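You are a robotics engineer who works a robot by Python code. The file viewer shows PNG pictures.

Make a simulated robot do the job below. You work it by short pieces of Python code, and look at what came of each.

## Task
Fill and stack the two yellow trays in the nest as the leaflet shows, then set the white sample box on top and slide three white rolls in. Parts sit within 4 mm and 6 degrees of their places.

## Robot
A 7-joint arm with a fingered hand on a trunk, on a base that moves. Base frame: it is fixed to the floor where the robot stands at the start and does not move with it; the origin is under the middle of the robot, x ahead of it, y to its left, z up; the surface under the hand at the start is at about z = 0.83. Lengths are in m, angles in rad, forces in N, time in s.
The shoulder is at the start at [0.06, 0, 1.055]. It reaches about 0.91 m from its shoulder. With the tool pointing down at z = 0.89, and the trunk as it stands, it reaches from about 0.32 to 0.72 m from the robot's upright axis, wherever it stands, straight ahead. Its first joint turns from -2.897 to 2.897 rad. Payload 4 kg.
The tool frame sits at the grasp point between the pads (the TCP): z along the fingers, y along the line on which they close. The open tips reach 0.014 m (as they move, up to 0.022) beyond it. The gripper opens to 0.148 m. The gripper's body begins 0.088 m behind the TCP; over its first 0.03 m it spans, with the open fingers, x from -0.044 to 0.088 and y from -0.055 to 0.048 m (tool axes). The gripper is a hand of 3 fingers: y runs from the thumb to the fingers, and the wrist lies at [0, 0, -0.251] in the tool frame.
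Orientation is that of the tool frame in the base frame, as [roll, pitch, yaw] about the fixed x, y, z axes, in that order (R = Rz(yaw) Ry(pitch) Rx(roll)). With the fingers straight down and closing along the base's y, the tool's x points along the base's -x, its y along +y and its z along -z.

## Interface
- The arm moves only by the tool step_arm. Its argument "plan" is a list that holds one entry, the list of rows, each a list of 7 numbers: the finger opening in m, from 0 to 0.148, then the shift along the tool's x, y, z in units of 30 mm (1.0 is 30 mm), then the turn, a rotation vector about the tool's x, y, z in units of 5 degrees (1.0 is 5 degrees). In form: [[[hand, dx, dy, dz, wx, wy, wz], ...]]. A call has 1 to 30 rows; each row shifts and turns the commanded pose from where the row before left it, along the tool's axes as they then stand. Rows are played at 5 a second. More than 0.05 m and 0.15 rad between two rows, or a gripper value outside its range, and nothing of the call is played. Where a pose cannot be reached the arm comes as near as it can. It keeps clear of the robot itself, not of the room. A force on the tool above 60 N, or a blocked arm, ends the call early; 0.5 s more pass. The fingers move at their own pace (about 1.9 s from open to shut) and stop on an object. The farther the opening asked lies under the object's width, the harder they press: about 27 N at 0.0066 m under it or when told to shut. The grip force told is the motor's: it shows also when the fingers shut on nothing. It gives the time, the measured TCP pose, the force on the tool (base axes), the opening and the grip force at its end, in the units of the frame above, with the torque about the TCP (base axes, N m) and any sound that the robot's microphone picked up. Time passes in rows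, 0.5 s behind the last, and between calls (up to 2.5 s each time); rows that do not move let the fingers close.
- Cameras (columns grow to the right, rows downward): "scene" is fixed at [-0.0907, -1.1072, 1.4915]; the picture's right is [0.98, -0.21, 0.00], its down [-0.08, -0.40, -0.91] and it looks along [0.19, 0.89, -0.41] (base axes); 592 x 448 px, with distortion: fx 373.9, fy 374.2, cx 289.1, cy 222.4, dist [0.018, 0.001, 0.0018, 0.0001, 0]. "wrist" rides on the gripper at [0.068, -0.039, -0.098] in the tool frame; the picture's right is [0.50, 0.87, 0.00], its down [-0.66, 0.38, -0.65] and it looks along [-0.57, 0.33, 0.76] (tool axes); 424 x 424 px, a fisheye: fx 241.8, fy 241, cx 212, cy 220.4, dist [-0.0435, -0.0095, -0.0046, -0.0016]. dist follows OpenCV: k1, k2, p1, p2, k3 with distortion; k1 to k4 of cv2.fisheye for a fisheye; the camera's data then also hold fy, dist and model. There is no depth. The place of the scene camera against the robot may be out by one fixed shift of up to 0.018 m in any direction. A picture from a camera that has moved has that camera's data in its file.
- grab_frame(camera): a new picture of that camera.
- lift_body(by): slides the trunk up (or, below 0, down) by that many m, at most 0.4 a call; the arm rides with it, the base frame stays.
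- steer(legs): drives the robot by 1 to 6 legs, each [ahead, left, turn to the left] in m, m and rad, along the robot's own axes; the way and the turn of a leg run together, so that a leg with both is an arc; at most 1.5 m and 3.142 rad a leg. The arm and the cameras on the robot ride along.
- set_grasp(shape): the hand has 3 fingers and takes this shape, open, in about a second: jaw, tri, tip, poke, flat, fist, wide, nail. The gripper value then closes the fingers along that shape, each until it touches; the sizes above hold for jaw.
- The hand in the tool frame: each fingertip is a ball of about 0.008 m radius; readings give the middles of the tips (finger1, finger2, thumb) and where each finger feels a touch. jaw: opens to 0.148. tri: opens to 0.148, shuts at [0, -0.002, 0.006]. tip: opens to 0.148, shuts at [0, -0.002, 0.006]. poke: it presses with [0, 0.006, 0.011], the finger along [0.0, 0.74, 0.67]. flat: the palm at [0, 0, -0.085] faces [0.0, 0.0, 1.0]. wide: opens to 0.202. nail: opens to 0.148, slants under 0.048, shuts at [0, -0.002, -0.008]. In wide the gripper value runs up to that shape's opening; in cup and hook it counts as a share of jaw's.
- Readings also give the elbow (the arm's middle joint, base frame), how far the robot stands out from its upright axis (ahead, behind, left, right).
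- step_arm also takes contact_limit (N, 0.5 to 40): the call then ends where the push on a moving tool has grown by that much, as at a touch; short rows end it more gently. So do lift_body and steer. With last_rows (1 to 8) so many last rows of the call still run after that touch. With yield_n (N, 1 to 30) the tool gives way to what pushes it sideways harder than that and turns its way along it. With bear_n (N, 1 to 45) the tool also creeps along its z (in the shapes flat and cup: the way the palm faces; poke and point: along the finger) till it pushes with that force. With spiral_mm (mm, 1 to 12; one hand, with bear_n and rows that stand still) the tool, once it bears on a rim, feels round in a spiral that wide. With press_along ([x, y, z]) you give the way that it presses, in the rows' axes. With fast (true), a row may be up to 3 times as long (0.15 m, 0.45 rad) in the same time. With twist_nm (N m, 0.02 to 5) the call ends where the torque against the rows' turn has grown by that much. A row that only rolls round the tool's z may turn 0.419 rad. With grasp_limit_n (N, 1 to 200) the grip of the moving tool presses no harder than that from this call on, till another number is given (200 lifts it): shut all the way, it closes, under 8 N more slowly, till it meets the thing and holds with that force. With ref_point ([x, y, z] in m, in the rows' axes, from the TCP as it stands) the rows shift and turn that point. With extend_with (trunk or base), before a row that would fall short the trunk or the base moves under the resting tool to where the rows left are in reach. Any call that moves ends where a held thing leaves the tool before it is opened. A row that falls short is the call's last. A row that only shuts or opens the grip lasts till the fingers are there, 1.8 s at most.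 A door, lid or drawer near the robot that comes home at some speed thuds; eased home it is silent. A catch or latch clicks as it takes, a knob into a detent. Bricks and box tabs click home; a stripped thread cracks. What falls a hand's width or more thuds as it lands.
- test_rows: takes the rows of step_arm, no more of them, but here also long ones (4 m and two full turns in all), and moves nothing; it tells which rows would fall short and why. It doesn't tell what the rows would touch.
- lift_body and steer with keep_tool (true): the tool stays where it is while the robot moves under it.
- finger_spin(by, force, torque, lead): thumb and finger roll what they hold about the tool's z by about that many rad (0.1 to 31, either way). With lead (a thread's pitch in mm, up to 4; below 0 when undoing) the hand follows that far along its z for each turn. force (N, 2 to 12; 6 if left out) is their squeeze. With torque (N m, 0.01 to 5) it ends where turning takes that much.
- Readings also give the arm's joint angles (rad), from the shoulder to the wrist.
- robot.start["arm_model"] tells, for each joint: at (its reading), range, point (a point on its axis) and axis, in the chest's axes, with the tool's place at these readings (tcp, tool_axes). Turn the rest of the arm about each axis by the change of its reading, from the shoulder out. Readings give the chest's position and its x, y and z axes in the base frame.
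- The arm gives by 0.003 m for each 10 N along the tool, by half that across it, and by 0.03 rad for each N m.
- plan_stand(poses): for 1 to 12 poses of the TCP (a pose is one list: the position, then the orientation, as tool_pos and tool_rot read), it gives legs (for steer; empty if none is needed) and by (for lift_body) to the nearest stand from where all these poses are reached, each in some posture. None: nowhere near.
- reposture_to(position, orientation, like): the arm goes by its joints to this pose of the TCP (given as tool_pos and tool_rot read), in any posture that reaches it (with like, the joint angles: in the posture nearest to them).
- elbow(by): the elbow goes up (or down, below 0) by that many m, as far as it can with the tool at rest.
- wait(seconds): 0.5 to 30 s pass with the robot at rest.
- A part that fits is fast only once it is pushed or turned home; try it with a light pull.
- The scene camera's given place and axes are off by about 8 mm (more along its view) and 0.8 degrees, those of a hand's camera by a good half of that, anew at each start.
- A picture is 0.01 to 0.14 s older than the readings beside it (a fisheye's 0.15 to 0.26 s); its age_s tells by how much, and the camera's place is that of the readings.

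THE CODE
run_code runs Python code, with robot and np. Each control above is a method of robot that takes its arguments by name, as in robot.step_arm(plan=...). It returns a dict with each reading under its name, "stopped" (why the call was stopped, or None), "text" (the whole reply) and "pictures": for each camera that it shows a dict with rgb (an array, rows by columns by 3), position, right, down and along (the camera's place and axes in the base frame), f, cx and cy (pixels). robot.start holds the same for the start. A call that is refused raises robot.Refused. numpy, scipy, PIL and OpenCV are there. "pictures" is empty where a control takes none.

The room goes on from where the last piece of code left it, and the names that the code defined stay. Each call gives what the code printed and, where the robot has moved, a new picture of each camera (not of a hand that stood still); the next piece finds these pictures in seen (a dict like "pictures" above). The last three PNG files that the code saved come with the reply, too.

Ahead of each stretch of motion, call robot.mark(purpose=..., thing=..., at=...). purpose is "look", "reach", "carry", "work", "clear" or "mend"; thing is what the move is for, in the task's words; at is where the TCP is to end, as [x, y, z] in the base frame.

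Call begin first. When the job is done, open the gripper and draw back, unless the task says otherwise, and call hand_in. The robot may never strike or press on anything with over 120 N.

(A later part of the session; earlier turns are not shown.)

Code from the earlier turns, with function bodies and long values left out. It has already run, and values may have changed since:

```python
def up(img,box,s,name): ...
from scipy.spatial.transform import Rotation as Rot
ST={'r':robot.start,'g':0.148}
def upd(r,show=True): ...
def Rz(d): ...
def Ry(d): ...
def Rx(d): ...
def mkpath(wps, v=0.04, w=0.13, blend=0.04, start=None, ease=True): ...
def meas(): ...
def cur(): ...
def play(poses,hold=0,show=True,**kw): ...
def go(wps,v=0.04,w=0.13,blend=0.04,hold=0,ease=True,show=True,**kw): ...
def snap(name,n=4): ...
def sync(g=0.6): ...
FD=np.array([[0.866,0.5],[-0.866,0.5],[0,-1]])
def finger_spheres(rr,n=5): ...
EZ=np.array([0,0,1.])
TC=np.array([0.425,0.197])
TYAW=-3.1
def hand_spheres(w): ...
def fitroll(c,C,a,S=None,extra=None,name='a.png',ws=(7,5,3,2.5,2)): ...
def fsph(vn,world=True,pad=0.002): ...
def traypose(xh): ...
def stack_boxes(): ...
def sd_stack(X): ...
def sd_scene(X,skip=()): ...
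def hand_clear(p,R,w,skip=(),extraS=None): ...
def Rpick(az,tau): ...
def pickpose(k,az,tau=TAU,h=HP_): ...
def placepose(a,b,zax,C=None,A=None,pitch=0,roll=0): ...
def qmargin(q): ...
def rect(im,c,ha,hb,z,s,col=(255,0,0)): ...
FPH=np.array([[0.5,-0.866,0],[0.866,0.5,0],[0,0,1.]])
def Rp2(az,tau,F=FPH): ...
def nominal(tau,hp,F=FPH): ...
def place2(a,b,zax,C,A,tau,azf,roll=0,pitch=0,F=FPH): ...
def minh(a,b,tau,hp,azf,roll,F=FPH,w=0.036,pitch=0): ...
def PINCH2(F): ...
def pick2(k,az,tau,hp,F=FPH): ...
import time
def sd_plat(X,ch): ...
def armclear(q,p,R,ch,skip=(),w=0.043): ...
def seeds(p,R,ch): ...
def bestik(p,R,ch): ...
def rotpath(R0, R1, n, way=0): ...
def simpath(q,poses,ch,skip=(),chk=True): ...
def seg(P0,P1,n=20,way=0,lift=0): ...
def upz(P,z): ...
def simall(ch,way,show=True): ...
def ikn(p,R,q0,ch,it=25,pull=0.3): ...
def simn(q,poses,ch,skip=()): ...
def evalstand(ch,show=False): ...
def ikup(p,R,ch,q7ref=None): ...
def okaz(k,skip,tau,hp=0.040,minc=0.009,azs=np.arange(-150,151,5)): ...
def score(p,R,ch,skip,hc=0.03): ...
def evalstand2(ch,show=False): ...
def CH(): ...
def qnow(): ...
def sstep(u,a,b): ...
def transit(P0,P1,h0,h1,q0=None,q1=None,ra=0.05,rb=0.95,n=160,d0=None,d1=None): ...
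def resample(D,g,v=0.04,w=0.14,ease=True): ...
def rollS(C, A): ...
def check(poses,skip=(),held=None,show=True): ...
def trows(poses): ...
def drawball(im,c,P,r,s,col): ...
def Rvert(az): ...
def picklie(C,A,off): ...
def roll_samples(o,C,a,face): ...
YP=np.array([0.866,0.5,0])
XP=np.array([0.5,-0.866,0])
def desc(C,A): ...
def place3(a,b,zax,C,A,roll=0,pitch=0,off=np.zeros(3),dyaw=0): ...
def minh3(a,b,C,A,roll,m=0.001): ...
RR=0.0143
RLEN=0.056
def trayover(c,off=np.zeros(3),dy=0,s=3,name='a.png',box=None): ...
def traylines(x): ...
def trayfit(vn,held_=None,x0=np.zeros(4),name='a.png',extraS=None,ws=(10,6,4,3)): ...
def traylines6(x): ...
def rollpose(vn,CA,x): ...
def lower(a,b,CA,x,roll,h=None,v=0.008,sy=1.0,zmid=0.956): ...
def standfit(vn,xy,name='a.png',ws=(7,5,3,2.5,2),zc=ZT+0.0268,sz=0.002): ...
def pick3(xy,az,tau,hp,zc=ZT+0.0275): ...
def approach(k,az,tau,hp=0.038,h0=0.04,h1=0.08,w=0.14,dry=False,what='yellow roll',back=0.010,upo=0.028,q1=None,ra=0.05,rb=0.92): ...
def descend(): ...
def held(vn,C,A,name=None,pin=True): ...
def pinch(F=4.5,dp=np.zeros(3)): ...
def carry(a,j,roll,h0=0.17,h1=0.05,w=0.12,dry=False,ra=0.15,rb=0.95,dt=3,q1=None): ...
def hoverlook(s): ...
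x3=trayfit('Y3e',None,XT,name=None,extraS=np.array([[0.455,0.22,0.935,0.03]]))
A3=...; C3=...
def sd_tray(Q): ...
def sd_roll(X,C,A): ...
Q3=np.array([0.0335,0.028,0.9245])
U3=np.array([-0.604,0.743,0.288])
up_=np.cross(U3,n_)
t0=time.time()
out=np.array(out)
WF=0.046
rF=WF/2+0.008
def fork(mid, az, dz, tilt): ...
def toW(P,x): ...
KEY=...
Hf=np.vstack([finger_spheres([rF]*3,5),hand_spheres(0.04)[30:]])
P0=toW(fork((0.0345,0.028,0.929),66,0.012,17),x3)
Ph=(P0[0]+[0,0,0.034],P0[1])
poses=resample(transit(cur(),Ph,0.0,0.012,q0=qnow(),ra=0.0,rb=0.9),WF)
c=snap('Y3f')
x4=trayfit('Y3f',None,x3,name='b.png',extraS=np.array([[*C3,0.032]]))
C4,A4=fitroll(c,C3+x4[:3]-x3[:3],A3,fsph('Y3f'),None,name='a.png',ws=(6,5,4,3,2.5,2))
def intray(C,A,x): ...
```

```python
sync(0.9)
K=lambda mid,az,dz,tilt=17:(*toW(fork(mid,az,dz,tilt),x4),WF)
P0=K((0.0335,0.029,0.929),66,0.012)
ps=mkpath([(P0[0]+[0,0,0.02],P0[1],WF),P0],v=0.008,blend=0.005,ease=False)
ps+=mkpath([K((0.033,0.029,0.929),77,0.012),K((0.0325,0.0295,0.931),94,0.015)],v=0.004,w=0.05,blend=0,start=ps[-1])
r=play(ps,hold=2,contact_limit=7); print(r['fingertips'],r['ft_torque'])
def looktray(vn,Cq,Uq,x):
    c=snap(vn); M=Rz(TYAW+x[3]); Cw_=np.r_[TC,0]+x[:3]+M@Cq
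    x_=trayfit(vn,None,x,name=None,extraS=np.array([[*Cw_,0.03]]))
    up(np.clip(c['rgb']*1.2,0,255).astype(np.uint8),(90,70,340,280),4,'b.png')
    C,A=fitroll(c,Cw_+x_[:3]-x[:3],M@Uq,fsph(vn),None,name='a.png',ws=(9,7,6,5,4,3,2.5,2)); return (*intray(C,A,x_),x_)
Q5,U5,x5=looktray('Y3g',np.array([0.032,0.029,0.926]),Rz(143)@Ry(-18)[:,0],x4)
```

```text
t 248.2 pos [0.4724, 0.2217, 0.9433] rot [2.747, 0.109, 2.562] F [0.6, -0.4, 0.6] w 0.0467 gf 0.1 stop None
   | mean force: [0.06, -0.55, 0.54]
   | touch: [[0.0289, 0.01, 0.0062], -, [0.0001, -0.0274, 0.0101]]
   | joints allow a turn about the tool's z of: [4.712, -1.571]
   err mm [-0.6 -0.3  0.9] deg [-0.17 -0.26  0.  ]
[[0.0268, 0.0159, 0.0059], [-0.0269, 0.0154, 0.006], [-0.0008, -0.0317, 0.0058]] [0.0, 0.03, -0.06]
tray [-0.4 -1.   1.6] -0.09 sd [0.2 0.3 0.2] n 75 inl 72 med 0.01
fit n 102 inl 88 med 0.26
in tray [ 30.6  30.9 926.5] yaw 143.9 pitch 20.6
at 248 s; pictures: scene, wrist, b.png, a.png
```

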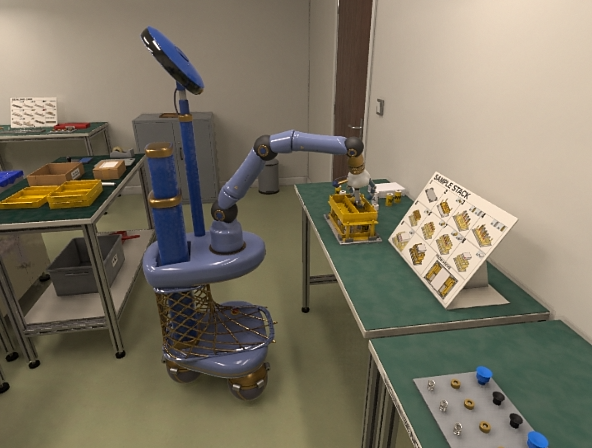

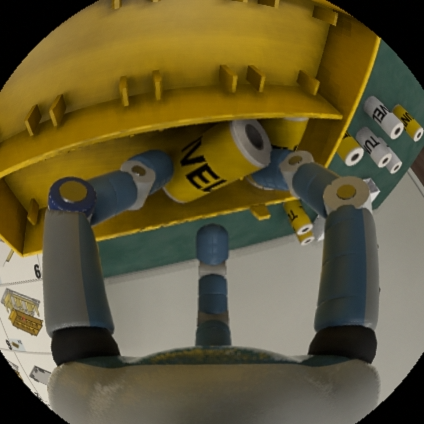

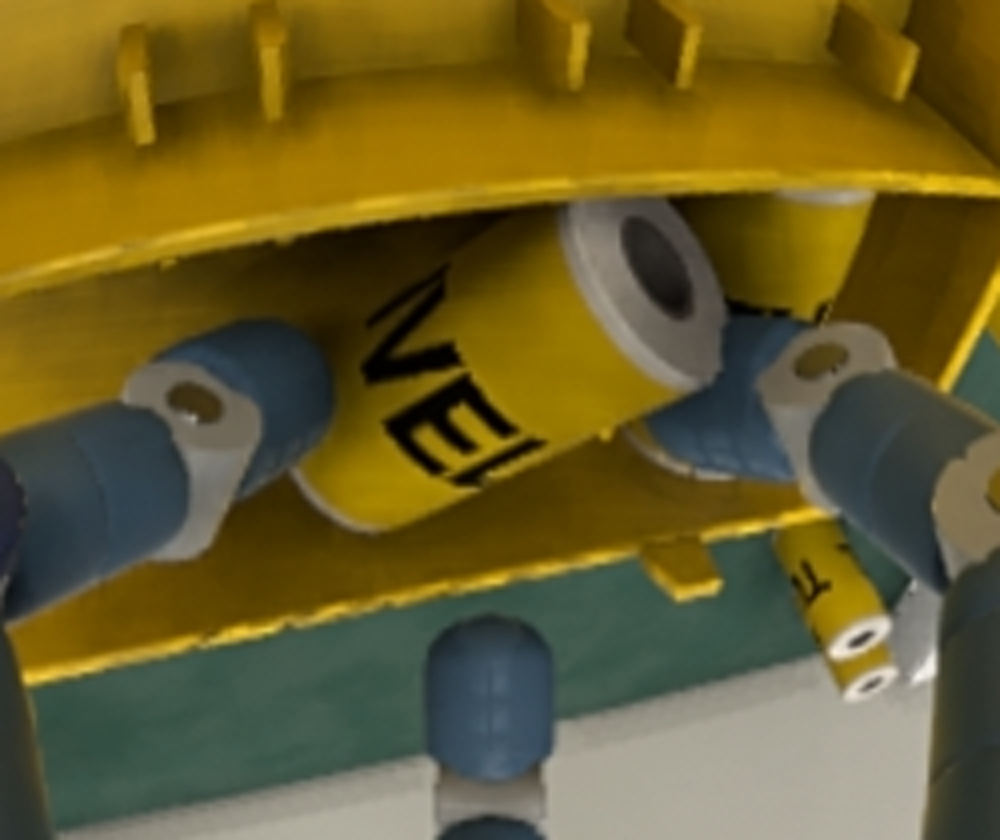

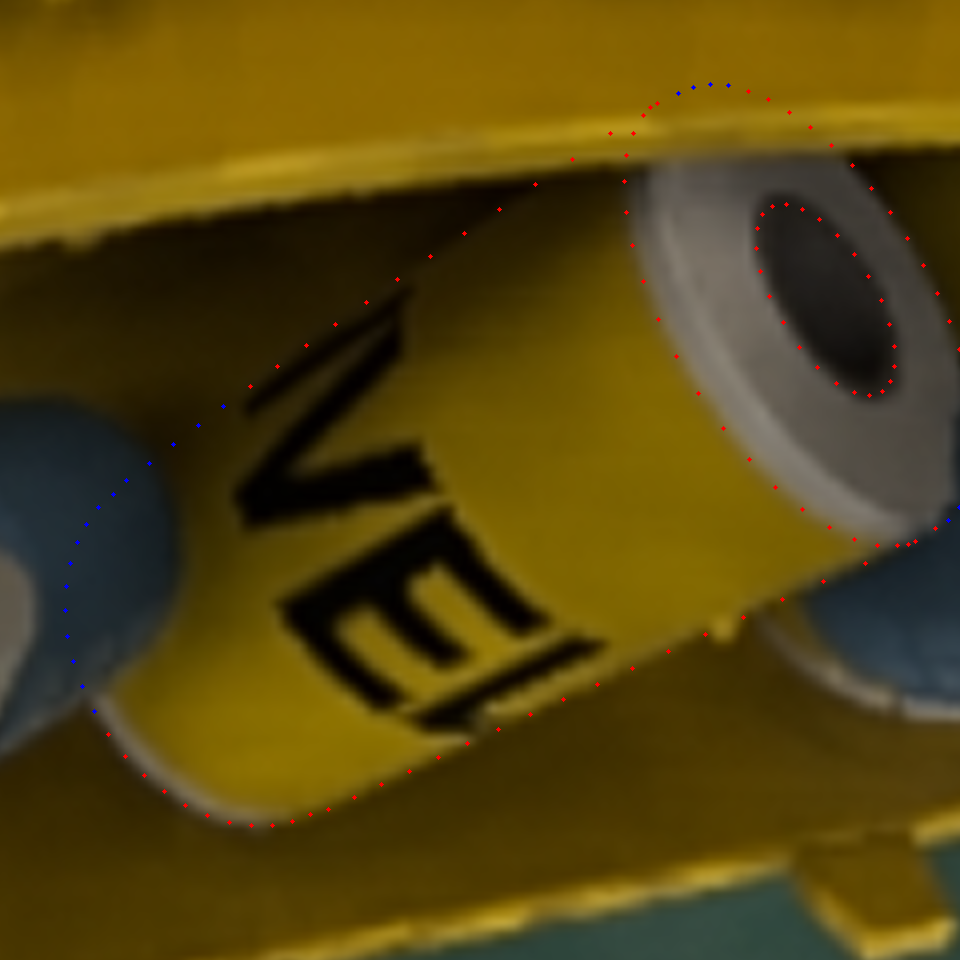

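```python
ps=mkpath([K((0.032,0.028,0.931),108,0.011),K((0.032,0.0255,0.9312),122,0.003)],v=0.004,w=0.045,blend=0)
r=play(ps,hold=2,contact_limit=7,twist_nm=0.35); print(r['fingertips'],r['ft_torque'])
Q6,U6,x6=looktray('Y3h',np.array([0.032,0.026,0.921]),Rz(168)@Ry(-8)[:,0],x4)
```

```text
t 251.9 pos [0.4724, 0.2258, 0.9474] rot [2.884, 0.195, 2.963] F [3.9, 0.8, 4.3] w 0.046 gf 0.8 stop stopped in row 12: the force on the tool changed by as much as was asked; the commanded pose now lies on the row's line, as far along as the tool got
   | touch: [[0.0258, 0.0174, 0.0062], -, [0.0, -0.0287, 0.0114]]
   | joints allow a turn about the tool's z of: [5.061, -1.222]
   | stopped in row 12: the force on the tool changed by as much as was asked; the commanded pose now lies on the row's line, as far along as the tool got
   err mm [ 1.5 -0.8  4.4] deg [ 3.38  1.43 -6.17]
[[0.0193, 0.0183, 0.0048], [-0.0262, 0.0146, 0.0058], [-0.0005, -0.033, 0.0056]] [0.01, 0.02, -0.14]
tray [-1.1 -1.1  2.8] 0.12 sd [0.1 0.3 0.2] n 86 inl 83 med 0.02
fit n 67 inl 35 med 0.77
in tray [ 39.   33.2 914.3] yaw 149.8 pitch 4.9
at 252 s; pictures: scene, wrist, b.png, a.png
```

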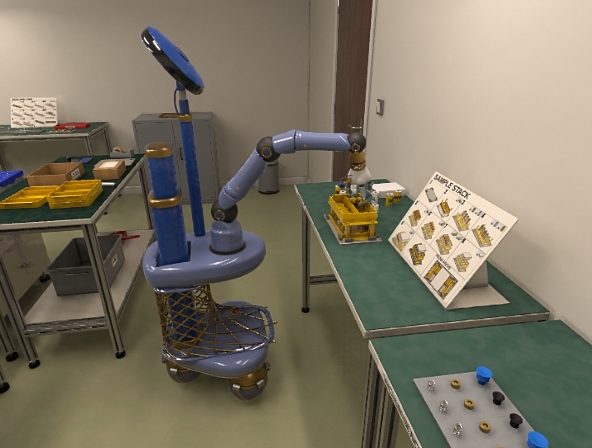

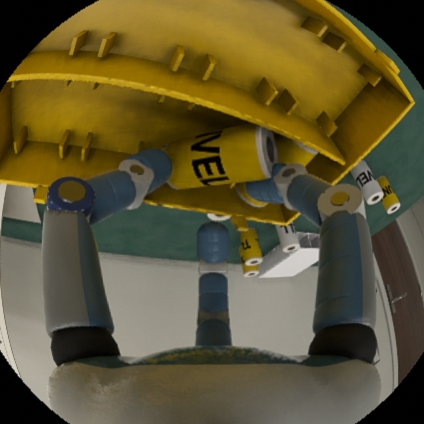

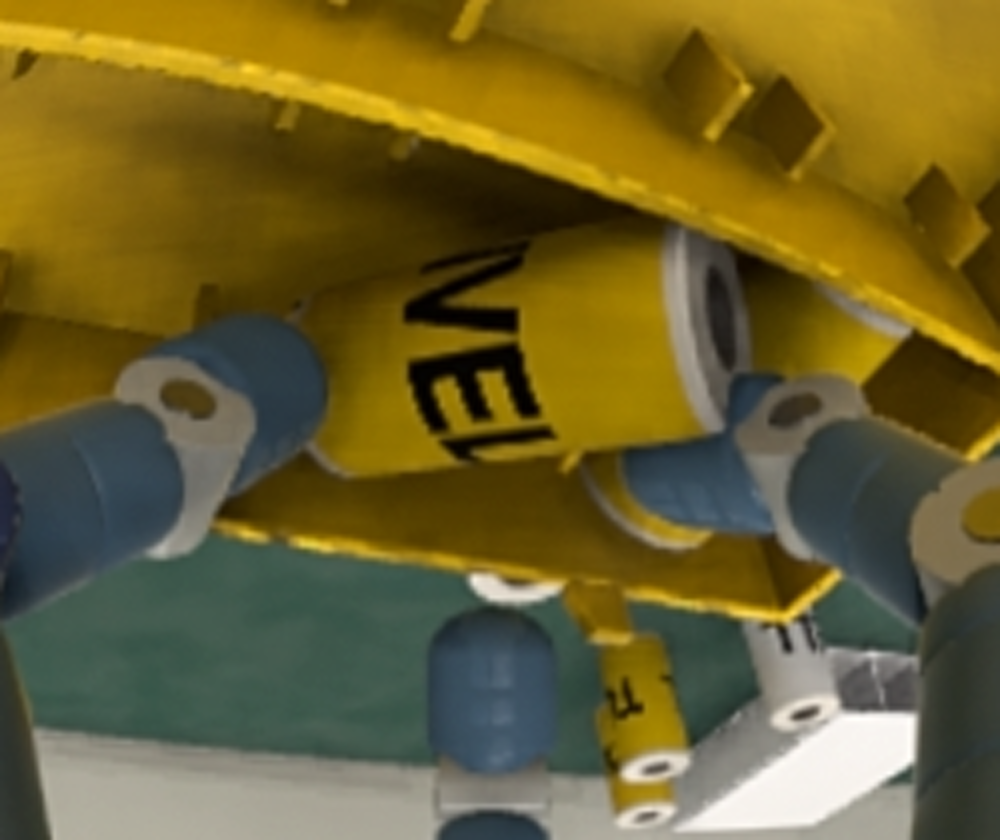

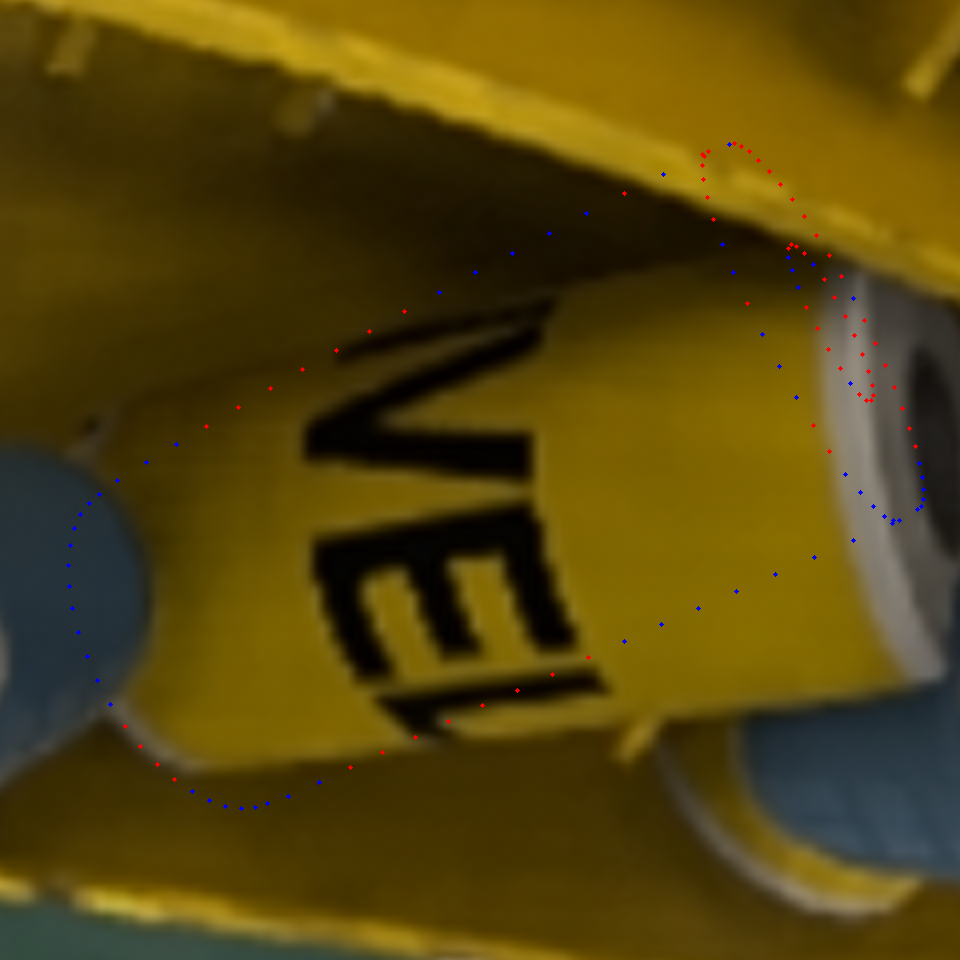

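```python
Q6,U6,x6=looktray('Y3h',Q5,U5,x6)
print('angle to a-axis',np.degrees(np.arccos(abs(U6[0]))),'extent',RLEN*abs(U6[0])+2*RR*np.sqrt(1-U6[0]**2))
p,R=meas(); M=Rz(TYAW+x6[3]); tp=np.array(ST['r']['fingertips']); print(np.round((p+tp@R.T-np.r_[TC,0]-x6[:3])@M*1000,1))
tc=np.array([[0.0258,0.0174,0.0062],[0,-0.0287,0.0114]]); print(np.round((p+tc@R.T-np.r_[TC,0]-x6[:3])@M*1000,1))
```

```text
tray [-1.2 -1.2  2.8] 0.12 sd [0.1 0.3 0.2] n 80 inl 78 med 0.02
fit n 85 inl 73 med 0.27
in tray [ 30.9  30.3 926.6] yaw 144.7 pitch 21.2
angle to a-axis 40.47539952465869 extent 0.06116322048687217
[[ 30.5  53.6 940.8]
 [ 74.8  44.7 947.8]
 [ 46.2   1.8 931.1]]
[[ 24.5  53.9 938. ]
 [ 47.3   7.4 926.6]]
at 252 s; pictures: b.png, a.png
```

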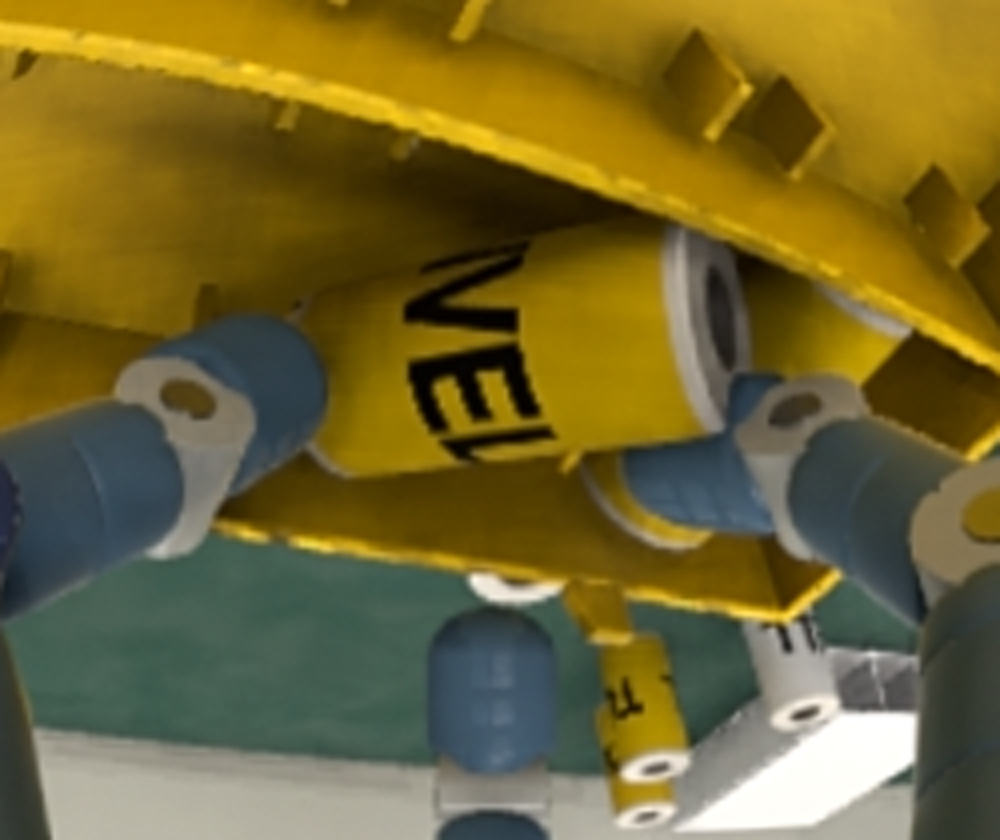

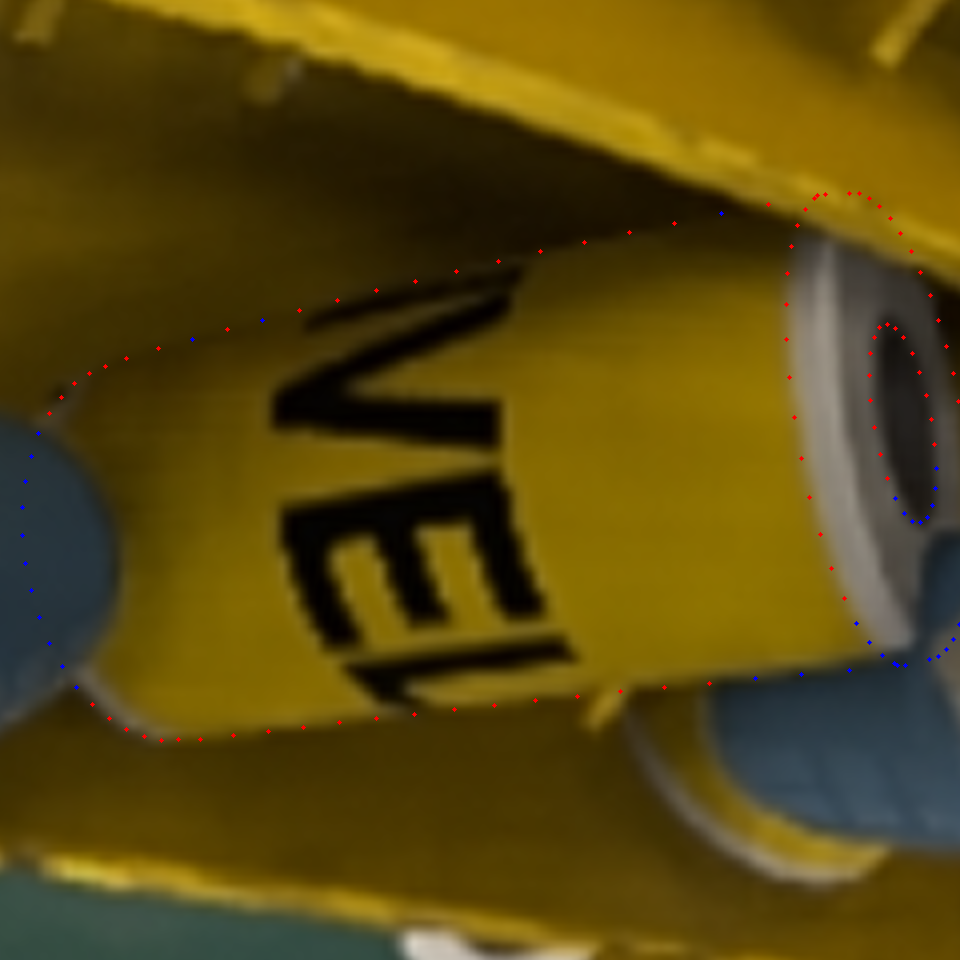

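```python
Q7=np.array([0.0318,0.030,0.9265]); U7=U6/np.linalg.norm(U6)
ET=np.array([0.5,0.866,0]); YT=np.array([-0.866,0.5,0]); FB=np.array([ET,YT,[0,0,1.]])   # pair finger1+thumb, free finger2
def pinchB(Q,U,t,sk,tl,rl,r_,dep=0.0012):
    n=np.cross(EZ,U); n/=np.linalg.norm(n); u=np.cross(U,n)
    Yp=-U; Zp=-u; R=np.c_[np.cross(Yp,Zp),Yp,Zp]
    Rr=Rot.from_rotvec(U*np.radians(rl)).as_matrix()
    R=Rr@Rot.from_rotvec(u*np.radians(sk)).as_matrix()@R@Rx(tl)@FB
    return Q+U*t-Rr@u*dep-R@(-r_/2*YT+[0,0,0.006]),R
out=[]
for sk in(0,5,10,15):
    r_=(0.0143+0.0072+0.002)/np.cos(np.radians(sk))/0.866
    H=np.vstack([finger_spheres([r_]*3,4),hand_spheres(0.04)[30:]]); Hc=finger_spheres([0.02]*3,4)[13:26]
    for t in np.arange(-0.006,0.0121,0.002):
        for tl in range(-60,-19,5):
            for rl in range(-20,21,5):
                p,R=pinchB(Q7,U7,t,sk,tl,rl,r_); X=p+H[:,:3]@R.T; d=sd_tray(X)-H[:,3]
                p2,_=pinchB(Q7,U7,t,sk,tl,rl,0.024); Xc=p2+Hc[:,:3]@R.T; d2=(sd_roll(Xc,Q7,U7)-Hc[:,3]).min(); d3=(sd_tray(Xc)-Hc[:,3]).min()
                out.append((min(d.min(),d2,d3),d[:13].min(),d[26:39].min(),min(d[13:26].min(),d3),d2,sk,t,tl,rl,R[0,2],R[1,2]))
out=np.array(out)
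for sk in(0,5,10,15):
    o=out[out[:,5]==sk]; o=o[np.argsort(-o[:,0])][:5]
    for x in o: print('clear %.1f: f1 %.1f thumb %.1f free %.1f free-roll %.1f | skew %d t %.0f tilt %d roll %d z(%.2f,%.2f)'%(*(x[:5]*1000),x[5],x[6]*1000,x[7],x[8],x[9],x[10]))
```

```text
clear -3.6: f1 -3.1 thumb -3.6 free -2.8 free-roll 3.1 | skew 0 t -2 tilt -50 roll 0 z(0.39,-0.28)
clear -3.8: f1 -3.0 thumb -3.6 free -3.8 free-roll 1.0 | skew 0 t 0 tilt -45 roll 0 z(0.33,-0.23)
clear -4.3: f1 -3.5 thumb -4.3 free -1.2 free-roll 3.1 | skew 0 t 0 tilt -50 roll 0 z(0.39,-0.28)
clear -4.3: f1 -3.3 thumb -4.3 free -2.3 free-roll 1.0 | skew 0 t 2 tilt -45 roll 0 z(0.33,-0.23)
clear -4.3: f1 -3.9 thumb -4.3 free -2.7 free-roll 5.0 | skew 0 t -6 tilt -55 roll 0 z(0.45,-0.32)
clear -3.6: f1 -3.5 thumb -3.6 free -3.0 free-roll 5.0 | skew 5 t -6 tilt -55 roll 0 z(0.49,-0.26)
clear -3.7: f1 -3.2 thumb -3.7 free -3.5 free-roll 3.2 | skew 5 t -2 tilt -50 roll 0 z(0.43,-0.22)
clear -3.8: f1 -3.5 thumb -3.8 free -2.0 free-roll 3.2 | skew 5 t 0 tilt -50 roll 0 z(0.43,-0.22)
clear -3.9: f1 -3.9 thumb -3.7 free -3.2 free-roll 1.1 | skew 5 t 2 tilt -45 roll 0 z(0.36,-0.18)
clear -4.4: f1 -4.0 thumb -4.4 free -0.4 free-roll 3.2 | skew 5 t 2 tilt -50 roll 0 z(0.43,-0.22)
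clear -3.8: f1 -3.3 thumb -3.8 free -2.1 free-roll 5.2 | skew 10 t -4 tilt -55 roll 0 z(0.53,-0.20)
clear -3.9: f1 -3.4 thumb -3.3 free -3.9 free-roll 3.4 | skew 10 t -2 tilt -50 roll 0 z(0.46,-0.16)
clear -4.0: f1 -4.0 thumb -3.9 free -2.5 free-roll 3.4 | skew 10 t 0 tilt -50 roll 0 z(0.46,-0.16)
clear -4.3: f1 -2.9 thumb -4.3 free -3.1 free-roll 5.2 | skew 10 t -6 tilt -55 roll 0 z(0.53,-0.20)
clear -4.5: f1 -4.5 thumb -3.4 free -3.9 free-roll 1.4 | skew 10 t 2 tilt -45 roll 0 z(0.39,-0.13)
clear -4.0: f1 -4.0 thumb -2.4 free -4.0 free-roll 3.7 | skew 15 t -2 tilt -50 roll 0 z(0.49,-0.10)
clear -4.1: f1 -4.1 thumb -4.1 free -1.0 free-roll 5.5 | skew 15 t -2 tilt -55 roll 0 z(0.56,-0.13)
clear -4.2: f1 -4.2 thumb 6.3 free -4.0 free-roll 1.7 | skew 15 t -6 tilt -20 roll 10 z(-0.07,-0.04)
clear -4.2: f1 -3.5 thumb 4.8 free -4.2 free-roll 1.7 | skew 15 t -6 tilt -20 roll 5 z(-0.02,0.02)
clear -4.3: f1 -4.3 thumb 6.2 free -3.9 free-roll 0.7 | skew 15 t -6 tilt -25 roll 10 z(0.01,-0.07)
at 252 s; pictures: none, as the robot has not moved
```

```python
def pinchC(Q,U,t,sk,tl,rl,r_,dep=0.0012):
    n=np.cross(EZ,U); n/=np.linalg.norm(n); u=np.cross(U,n)
    Yp=U; Zp=-u; R=np.c_[np.cross(Yp,Zp),Yp,Zp]
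    Rr=Rot.from_rotvec(U*np.radians(rl)).as_matrix()
    R=Rr@Rot.from_rotvec(u*np.radians(sk)).as_matrix()@R@Rx(tl)@FPH
    return Q+U*t-Rr@u*dep-R@(-r_/2*YP+[0,0,0.006]),R
out=[]
for sk in(0,5,10):
    r_=(0.0143+0.0072+0.002)/np.cos(np.radians(sk))/0.866
    H=np.vstack([finger_spheres([r_]*3,4),hand_spheres(0.04)[30:]]); Hc=finger_spheres([0.02]*3,4)[:13]
    for t in np.arange(0.0,0.0161,0.002):
        for tl in range(-25,26,5):
            for rl in range(-20,21,5):
                p,R=pinchC(Q7,U7,t,sk,tl,rl,r_); X=p+H[:,:3]@R.T; d=sd_tray(X)-H[:,3]
                p2,_=pinchC(Q7,U7,t,sk,tl,rl,0.024); Xc=p2+Hc[:,:3]@R.T; d2=(sd_roll(Xc,Q7,U7)-Hc[:,3]).min(); d3=(sd_tray(Xc)-Hc[:,3]).min()
                out.append((min(d.min(),d3),d[13:26].min(),d[26:39].min(),min(d[:13].min(),d3),d2,sk,t,tl,rl,R[0,2],R[1,2]))
out=np.array(out)
for sk in(0,5,10):
  for lo,hi in((0,0.005),(0.005,0.011),(0.011,0.02)):
    o=out[(out[:,5]==sk)&(out[:,6]>=lo)&(out[:,6]<hi)]; o=o[np.argsort(-o[:,0])][:3]
    for x in o: print('clear %.1f: f2 %.1f thumb %.1f free %.1f free-roll %.1f | skew %d t %.0f tilt %d roll %d z(%.2f,%.2f)'%(*(x[:5]*1000),x[5],x[6]*1000,x[7],x[8],x[9],x[10]),ikup(*toW(pinchC(Q7,U7,x[6],x[5],x[7],x[8],0.027),x6),CH()) is not None)
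```

```text
clear -3.7: f2 -2.9 thumb -3.7 free -2.4 free-roll -1.0 | skew 0 t 0 tilt 0 roll -5 z(-0.24,0.28) False
clear -4.0: f2 -3.6 thumb -4.0 free 8.0 free-roll -3.2 | skew 0 t 0 tilt -20 roll -20 z(-0.33,0.63) False
clear -4.1: f2 -1.1 thumb -4.1 free -1.7 free-roll 3.0 | skew 0 t 4 tilt 0 roll -5 z(-0.24,0.28) False
clear -1.5: f2 0.1 thumb -1.5 free 0.8 free-roll 9.0 | skew 0 t 10 tilt 0 roll -10 z(-0.19,0.35) False
clear -1.5: f2 -0.0 thumb -1.5 free 3.5 free-roll 8.9 | skew 0 t 10 tilt -5 roll -10 z(-0.26,0.39) False
clear -1.5: f2 -0.2 thumb -1.5 free 6.1 free-roll 8.5 | skew 0 t 10 tilt -10 roll -10 z(-0.32,0.44) False
clear -2.4: f2 -2.0 thumb -2.4 free -0.4 free-roll 10.9 | skew 0 t 12 tilt 5 roll -5 z(-0.18,0.23) True
clear -2.4: f2 -2.1 thumb -2.4 free 1.9 free-roll 11.0 | skew 0 t 12 tilt 0 roll -5 z(-0.24,0.28) False
clear -2.4: f2 -1.8 thumb -2.4 free -2.4 free-roll 10.5 | skew 0 t 12 tilt 10 roll -5 z(-0.11,0.18) True
clear -2.5: f2 -2.5 thumb -2.3 free -0.3 free-roll -1.3 | skew 5 t 0 tilt -5 roll -5 z(-0.31,0.32) False
clear -2.9: f2 -0.9 thumb -2.9 free -0.6 free-roll -1.3 | skew 5 t 0 tilt -5 roll -10 z(-0.26,0.39) False
clear -2.9: f2 -1.9 thumb -2.9 free 2.3 free-roll -1.7 | skew 5 t 0 tilt -10 roll -10 z(-0.33,0.42) False
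clear -2.1: f2 -2.1 thumb -2.0 free -1.1 free-roll 8.7 | skew 5 t 10 tilt 5 roll -5 z(-0.17,0.24) True
clear -2.3: f2 -2.3 thumb -2.1 free 1.1 free-roll 8.9 | skew 5 t 10 tilt 0 roll -5 z(-0.24,0.28) False
clear -2.4: f2 -2.4 thumb -2.2 free 3.5 free-roll 8.7 | skew 5 t 10 tilt -5 roll -5 z(-0.31,0.32) False
clear -1.5: f2 -0.2 thumb -1.5 free 0.1 free-roll 10.7 | skew 5 t 12 tilt 5 roll -10 z(-0.12,0.31) True
clear -1.5: f2 -0.3 thumb -1.5 free 2.2 free-roll 10.9 | skew 5 t 12 tilt 0 roll -10 z(-0.19,0.35) False
clear -1.6: f2 -0.0 thumb -1.5 free -1.6 free-roll 10.3 | skew 5 t 12 tilt 10 roll -10 z(-0.05,0.26) True
clear -1.0: f2 0.0 thumb -1.0 free 1.3 free-roll -2.1 | skew 10 t 0 tilt -10 roll -10 z(-0.34,0.41) False
clear -1.3: f2 1.3 thumb -1.3 free 0.7 free-roll -2.1 | skew 10 t 0 tilt -10 roll -15 z(-0.28,0.48) False
clear -1.3: f2 0.2 thumb -1.3 free 3.4 free-roll -2.8 | skew 10 t 0 tilt -15 roll -15 z(-0.35,0.50) False
clear -2.8: f2 -1.8 thumb -2.7 free -2.8 free-roll 5.5 | skew 10 t 10 tilt 25 roll -5 z(0.14,0.09) True
clear -2.9: f2 -1.9 thumb -2.9 free -2.1 free-roll 6.3 | skew 10 t 10 tilt 20 roll -5 z(0.06,0.13) True
clear -3.0: f2 -2.1 thumb -3.0 free -2.1 free-roll 7.2 | skew 10 t 10 tilt 15 roll -5 z(-0.01,0.17) True
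clear -1.5: f2 0.1 thumb -1.5 free 0.6 free-roll 11.2 | skew 10 t 14 tilt 15 roll -10 z(0.04,0.23) True
clear -1.5: f2 -0.1 thumb -1.5 free 1.3 free-roll 11.9 | skew 10 t 14 tilt 10 roll -10 z(-0.04,0.27) True
clear -1.6: f2 2.2 thumb -1.6 free 0.9 free-roll 11.9 | skew 10 t 14 tilt 10 roll -15 z(0.02,0.34) True
at 252 s; pictures: none, as the robot has not moved
```

```python
ST['cmd']=meas()
P1=K((0.0325,0.0295,0.932),86,0.014); P2=(P1[0]+[0,0,0.028],P1[1],WF)
Pc=toW(pinchC(Q7,U7,0.010,0,0,-10,0.0275),x6)
robot.mark(purpose='mend',thing='askew yellow roll in the upper tray',at=[float(x) for x in Pc[0]])
ps=mkpath([P1],v=0.005,w=0.09,ease=False)+mkpath([P2],v=0.012,start=P1)
r=play(ps,hold=0)
r=upd(robot.lift_body(by=0.09,keep_tool=True)); ST['cmd']=meas()
Ph=(Pc[0]+[0,0,0.032],Pc[1]); print(ikup(*Ph,CH()).round(2),ikup(*Pc,CH()).round(2))
poses=mkpath([(Ph[0],Ph[1],0.040)],v=0.015,w=0.11); check(poses)
r=play(poses,hold=3)
Q8,U8,x8=looktray('Y3i',Q7,U7,x6)
```

```text
t 254.4 pos [0.4714, 0.2207, 0.9701] rot [2.768, 0.12, 2.427] F [-0.5, -0.4, 0.3] w 0.0465 gf 0.1 stop None
   | joints allow a turn about the tool's z of: [4.538, -1.745]
   err mm [-1.1  0.3 -1.3] deg [-0.42 -0.07  0.13]
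t 256.3 pos [0.4711, 0.2205, 0.9698] rot [2.768, 0.12, 2.427] F [0.4, -0.1, -0.3] w 0.0465 gf 0.0 stop None
[ 0.39  0.87  0.    0.68  0.28  1.89 -1.74] [ 0.39  0.85  0.    0.81  0.27  1.79 -1.77]
rows 8
 hand sta:24 sta:22 sta:20 sta:19 sta:18 sta:18 sta:17 sta:17
 arm 0.199 0.185 qmin [ 0.39  0.5   0.    0.68  0.28  1.17 -1.74] qmax [ 0.43  0.87  0.    1.32  0.36  1.89 -1.47] none 0
t 258.6 pos [0.4418, 0.238, 0.9738] rot [2.802, -0.233, 3.002] F [-0.1, 0.3, 1.4] w 0.0381 gf 0.0 stop None
   | mean force: [-0.22, -0.1, 0.22]
   | joints allow a turn about the tool's z of: [4.887, -1.396]
   err mm [ 1.2  1.9 -0.5] deg [ 0.18 -0.09 -0.14]
tray [-1.1  0.7  2.7] -0.05 sd [0.1 0.3 0.2] n 102 inl 96 med 0.25
fit n 95 inl 93 med 0.28
in tray [ 31.4  32.5 926.6] yaw 143.1 pitch 21.7
at 259 s; pictures: scene, wrist, b.png, a.png
```

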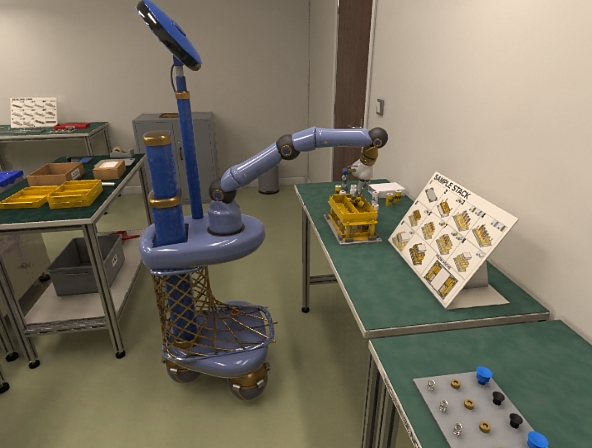

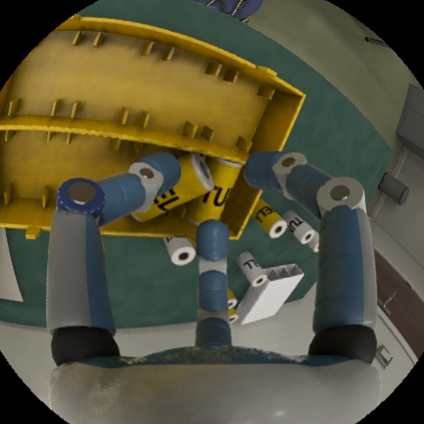

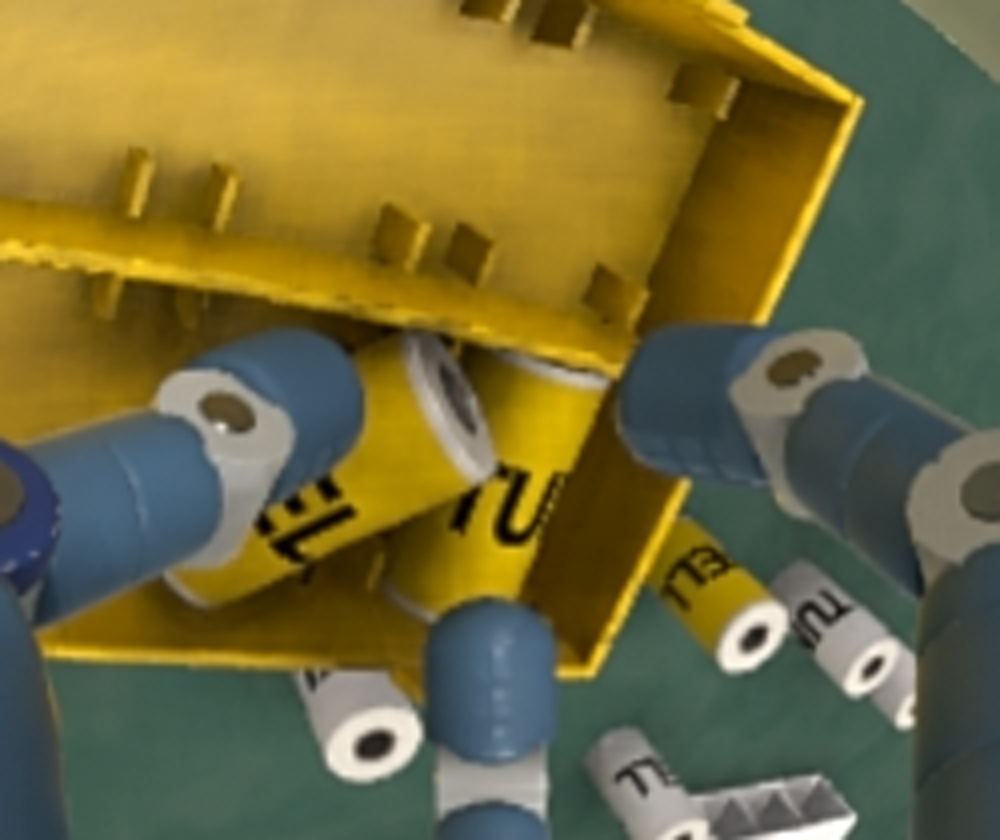

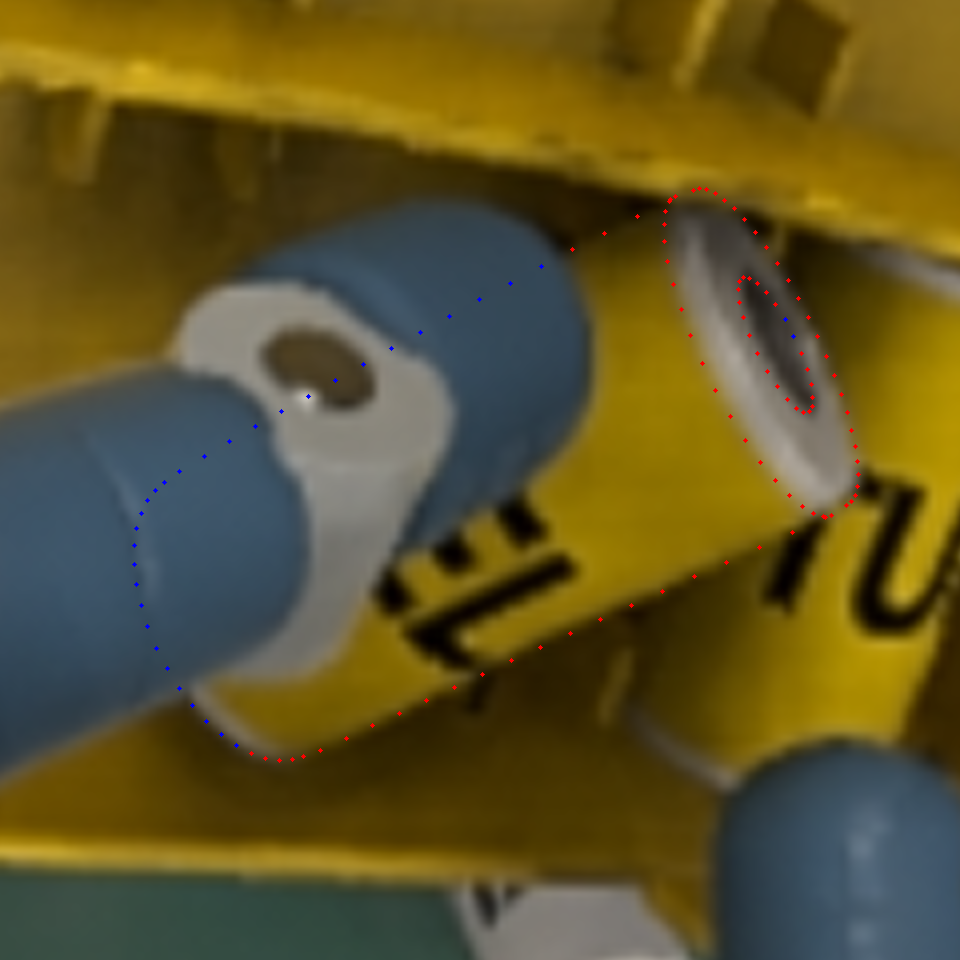

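```python
sync(0.9)
_,Rq=pinchC(Q8,U8,0.010,0,2,-9,0.0275)
pq=Q8+U8*0.010-Rq@(-0.0133*YP+0.0013*XP+[0,0,0.0063])
H=finger_spheres([0.0275]*3,4); d=sd_tray(pq+H[:,:3]@Rq.T)-H[:,3]; print(d[:13].min(),d[13:26].min(),d[26:].min())
Pc=toW((pq,Rq),x8); Pb=(Pc[0]-0.022*Pc[1][:,2],Pc[1])
for s in(0.02,0.015,0.01,0.005): d=sd_tray(pq-s*Rq[:,2]+H[:,:3]@Rq.T)-H[:,3]; print(s,round(d.min(),4),end='; ')
ps=mkpath([(Pb[0],Pb[1],None),(Pc[0],Pc[1],None)],v=0.006,blend=0.006)
r=play(ps,hold=2,contact_limit=5); print(r['fingertips'])
c=snap('Y3j'); CA=held('Y3j',Rq.T@(Q8-pq),Rq.T@U8,'a.png',pin=False)
```

```text
0.006393840386346052 -0.000802764714829764 -0.0008704501519157352
0.02 0.0077; 0.015 0.004; 0.01 0.0012; 0.005 -0.0; t 261.0 pos [0.4417, 0.2388, 0.9444] rot [2.83, -0.221, 2.974] F [-1.9, -0.4, 1.0] w 0.041 gf 0.1 stop None
   | mean force: [-0.33, -0.81, 2.07]
   | touch: [-, [-0.0445, 0.0241, -0.0079], [0.0073, -0.0297, 0.0052]]
   | joints allow a turn about the tool's z of: [5.061, -1.396]
   err mm [-0.5 -2.6  0.9] deg [ 0.24 -0.1   0.32]
[[0.0239, 0.0142, 0.0067], [-0.023, 0.0129, 0.0047], [0.0001, -0.0279, 0.0047]]
fit n 108 inl 96 med 0.23
fit n 108 inl 96 med 0.22
Y3j C [-20.5 -13.    8.3] tilt 1.4 yaw -0.8 | pinch at 11.3 from centre, x 0.9 z 8.0
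at 261 s; pictures: scene, wrist, a.png
```

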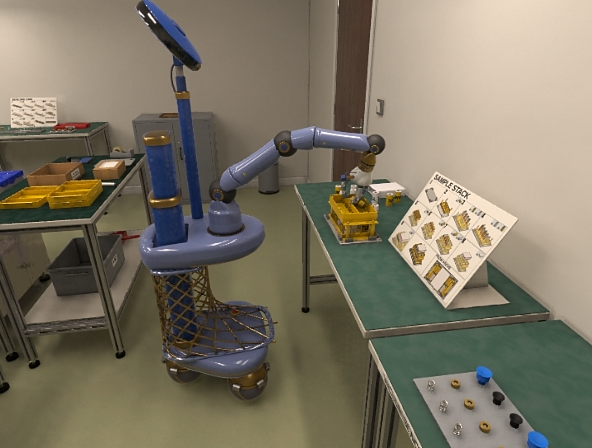

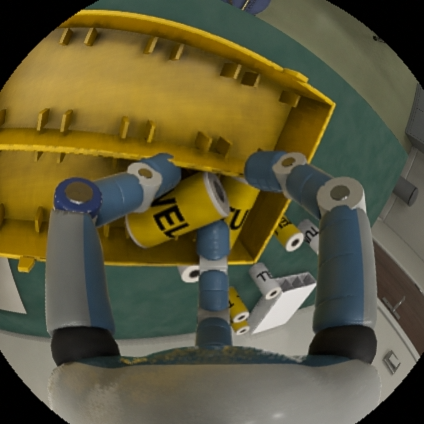

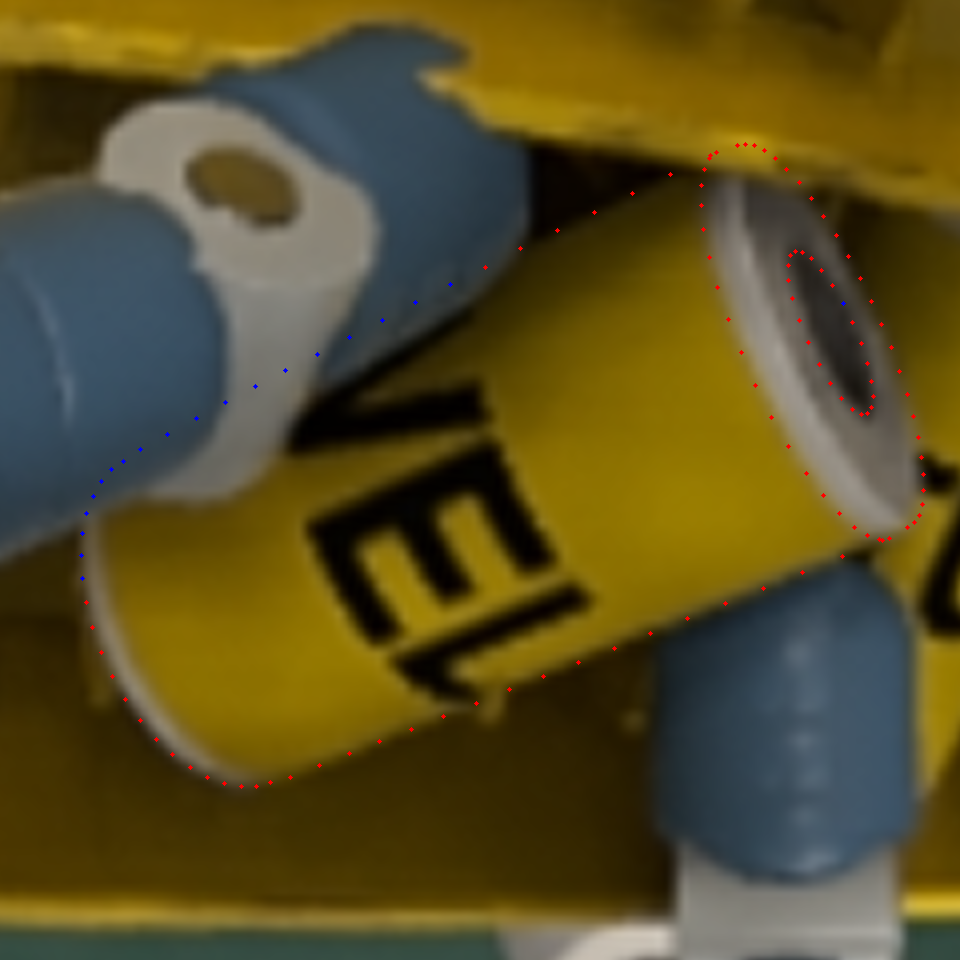

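```python
p,R=cur(); dp=R@(-0.0015*YP+[0,0,0.0014])
r=play([(p+dp*0.6,R,0.040),(p+dp,R,0.028)],hold=3,grasp_limit_n=3); print(r['fingertips'])
c=snap('Y3k'); CA=held('Y3k',*CA,'a.png',pin=False)
```

```text
t 262.5 pos [0.4423, 0.239, 0.9426] rot [2.831, -0.226, 2.975] F [-1.7, 0.3, 3.2] w 0.0318 gf 3.2 stop None
   | mean force: [-1.26, 0.3, 2.12]
   | touch: [[0.016, 0.0155, 0.0142], [-0.0165, 0.0078, 0.0047], [-0.0031, -0.0186, 0.006]]
   | joints allow a turn about the tool's z of: [5.061, -1.396]
   err mm [-0.8 -1.9  0.9] deg [0.23 0.2  0.39]
[[0.0194, 0.0105, 0.0062], [-0.0206, 0.0129, 0.0065], [0.0001, -0.0231, 0.0055]]
fit n 104 inl 98 med 0.24
fit n 104 inl 98 med 0.25
Y3k C [-19.6 -13.4   5.2] tilt 1.5 yaw 0.5 | pinch at 10.7 from centre, x 1.9 z 4.9
at 263 s; pictures: scene, wrist, a.png
```

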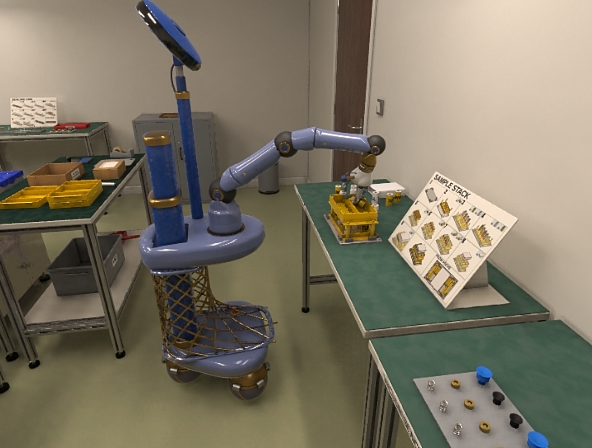

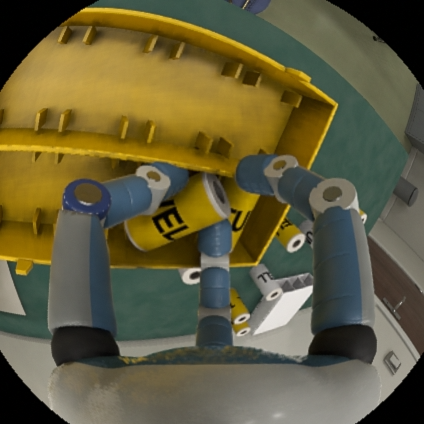

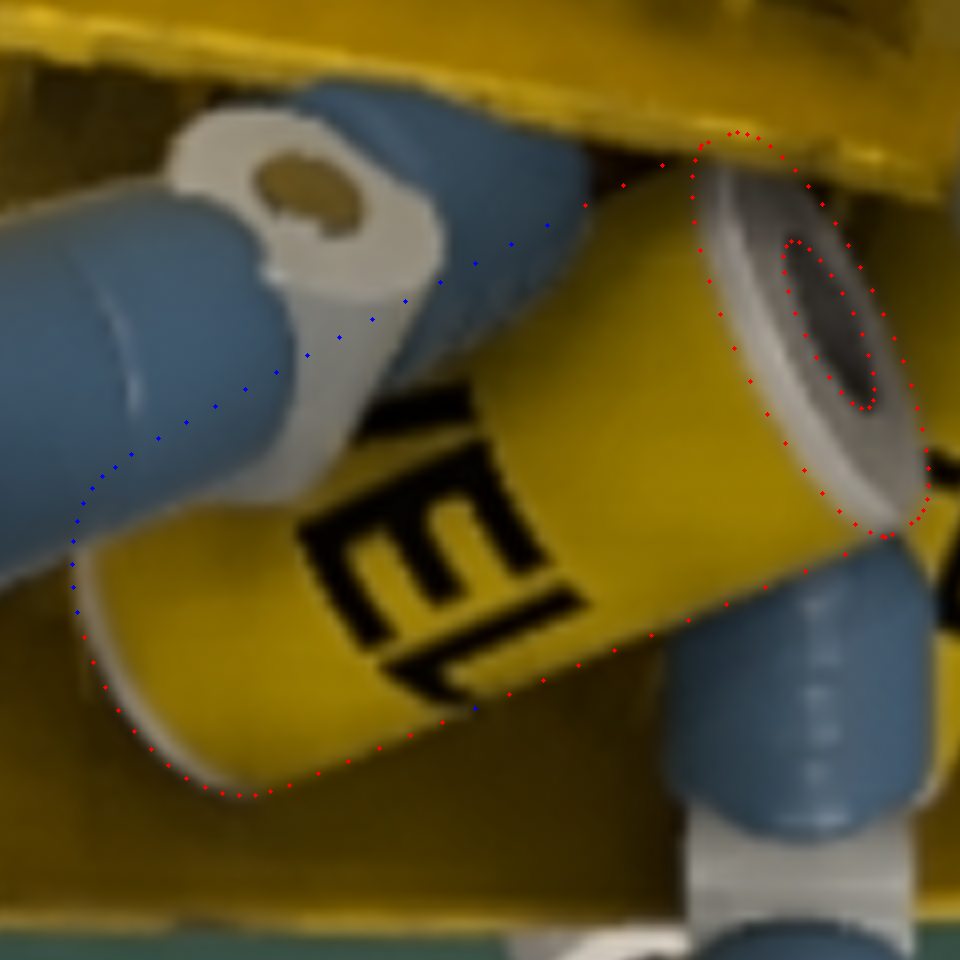

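```python
p,R=cur(); GC=0.028
r=go([(p+[0,0,0.030],R,None)],v=0.005,hold=2,contact_limit=6); print(r['fingertips'])
c=snap('Y3l'); CA=held('Y3l',*CA,'b.png'); xl=trayfit('Y3l',CA,x8); rollpose('Y3l',CA,xl)
```

```text
t 264.7 pos [0.4425, 0.239, 0.9706] rot [2.833, -0.225, 2.974] F [-0.7, 0.6, -0.1] w 0.0317 gf 3.1 stop None
   | mean force: [0.41, -0.18, 0.4]
   | touch: [-, [-0.0174, 0.0067, 0.0049], [-0.0022, -0.0176, 0.0057]]
   | joints allow a turn about the tool's z of: [4.887, -1.396]
   err mm [-0.6 -1.9 -1.1] deg [0.11 0.16 0.36]
[[0.0169, 0.0101, 0.0038], [-0.0198, 0.0128, 0.0051], [0.0001, -0.0231, 0.0055]]
fit n 96 inl 82 med 0.36
fit n 101 inl 89 med 0.26
Y3l C [-19.3 -11.9  10.1] tilt 21.3 yaw 3.3 | pinch at 10.4 from centre, x 1.2 z 6.3
tray [-0.3  0.   2.1] -0.17 sd [0.1 0.3 0.2] n 92 inl 89 med 0.22
roll in tray: a 30.3 b 32.9 above seat 35.0 | yaw -28.6 pitch -40.3
at 265 s; pictures: scene, wrist, b.png, a.png
```

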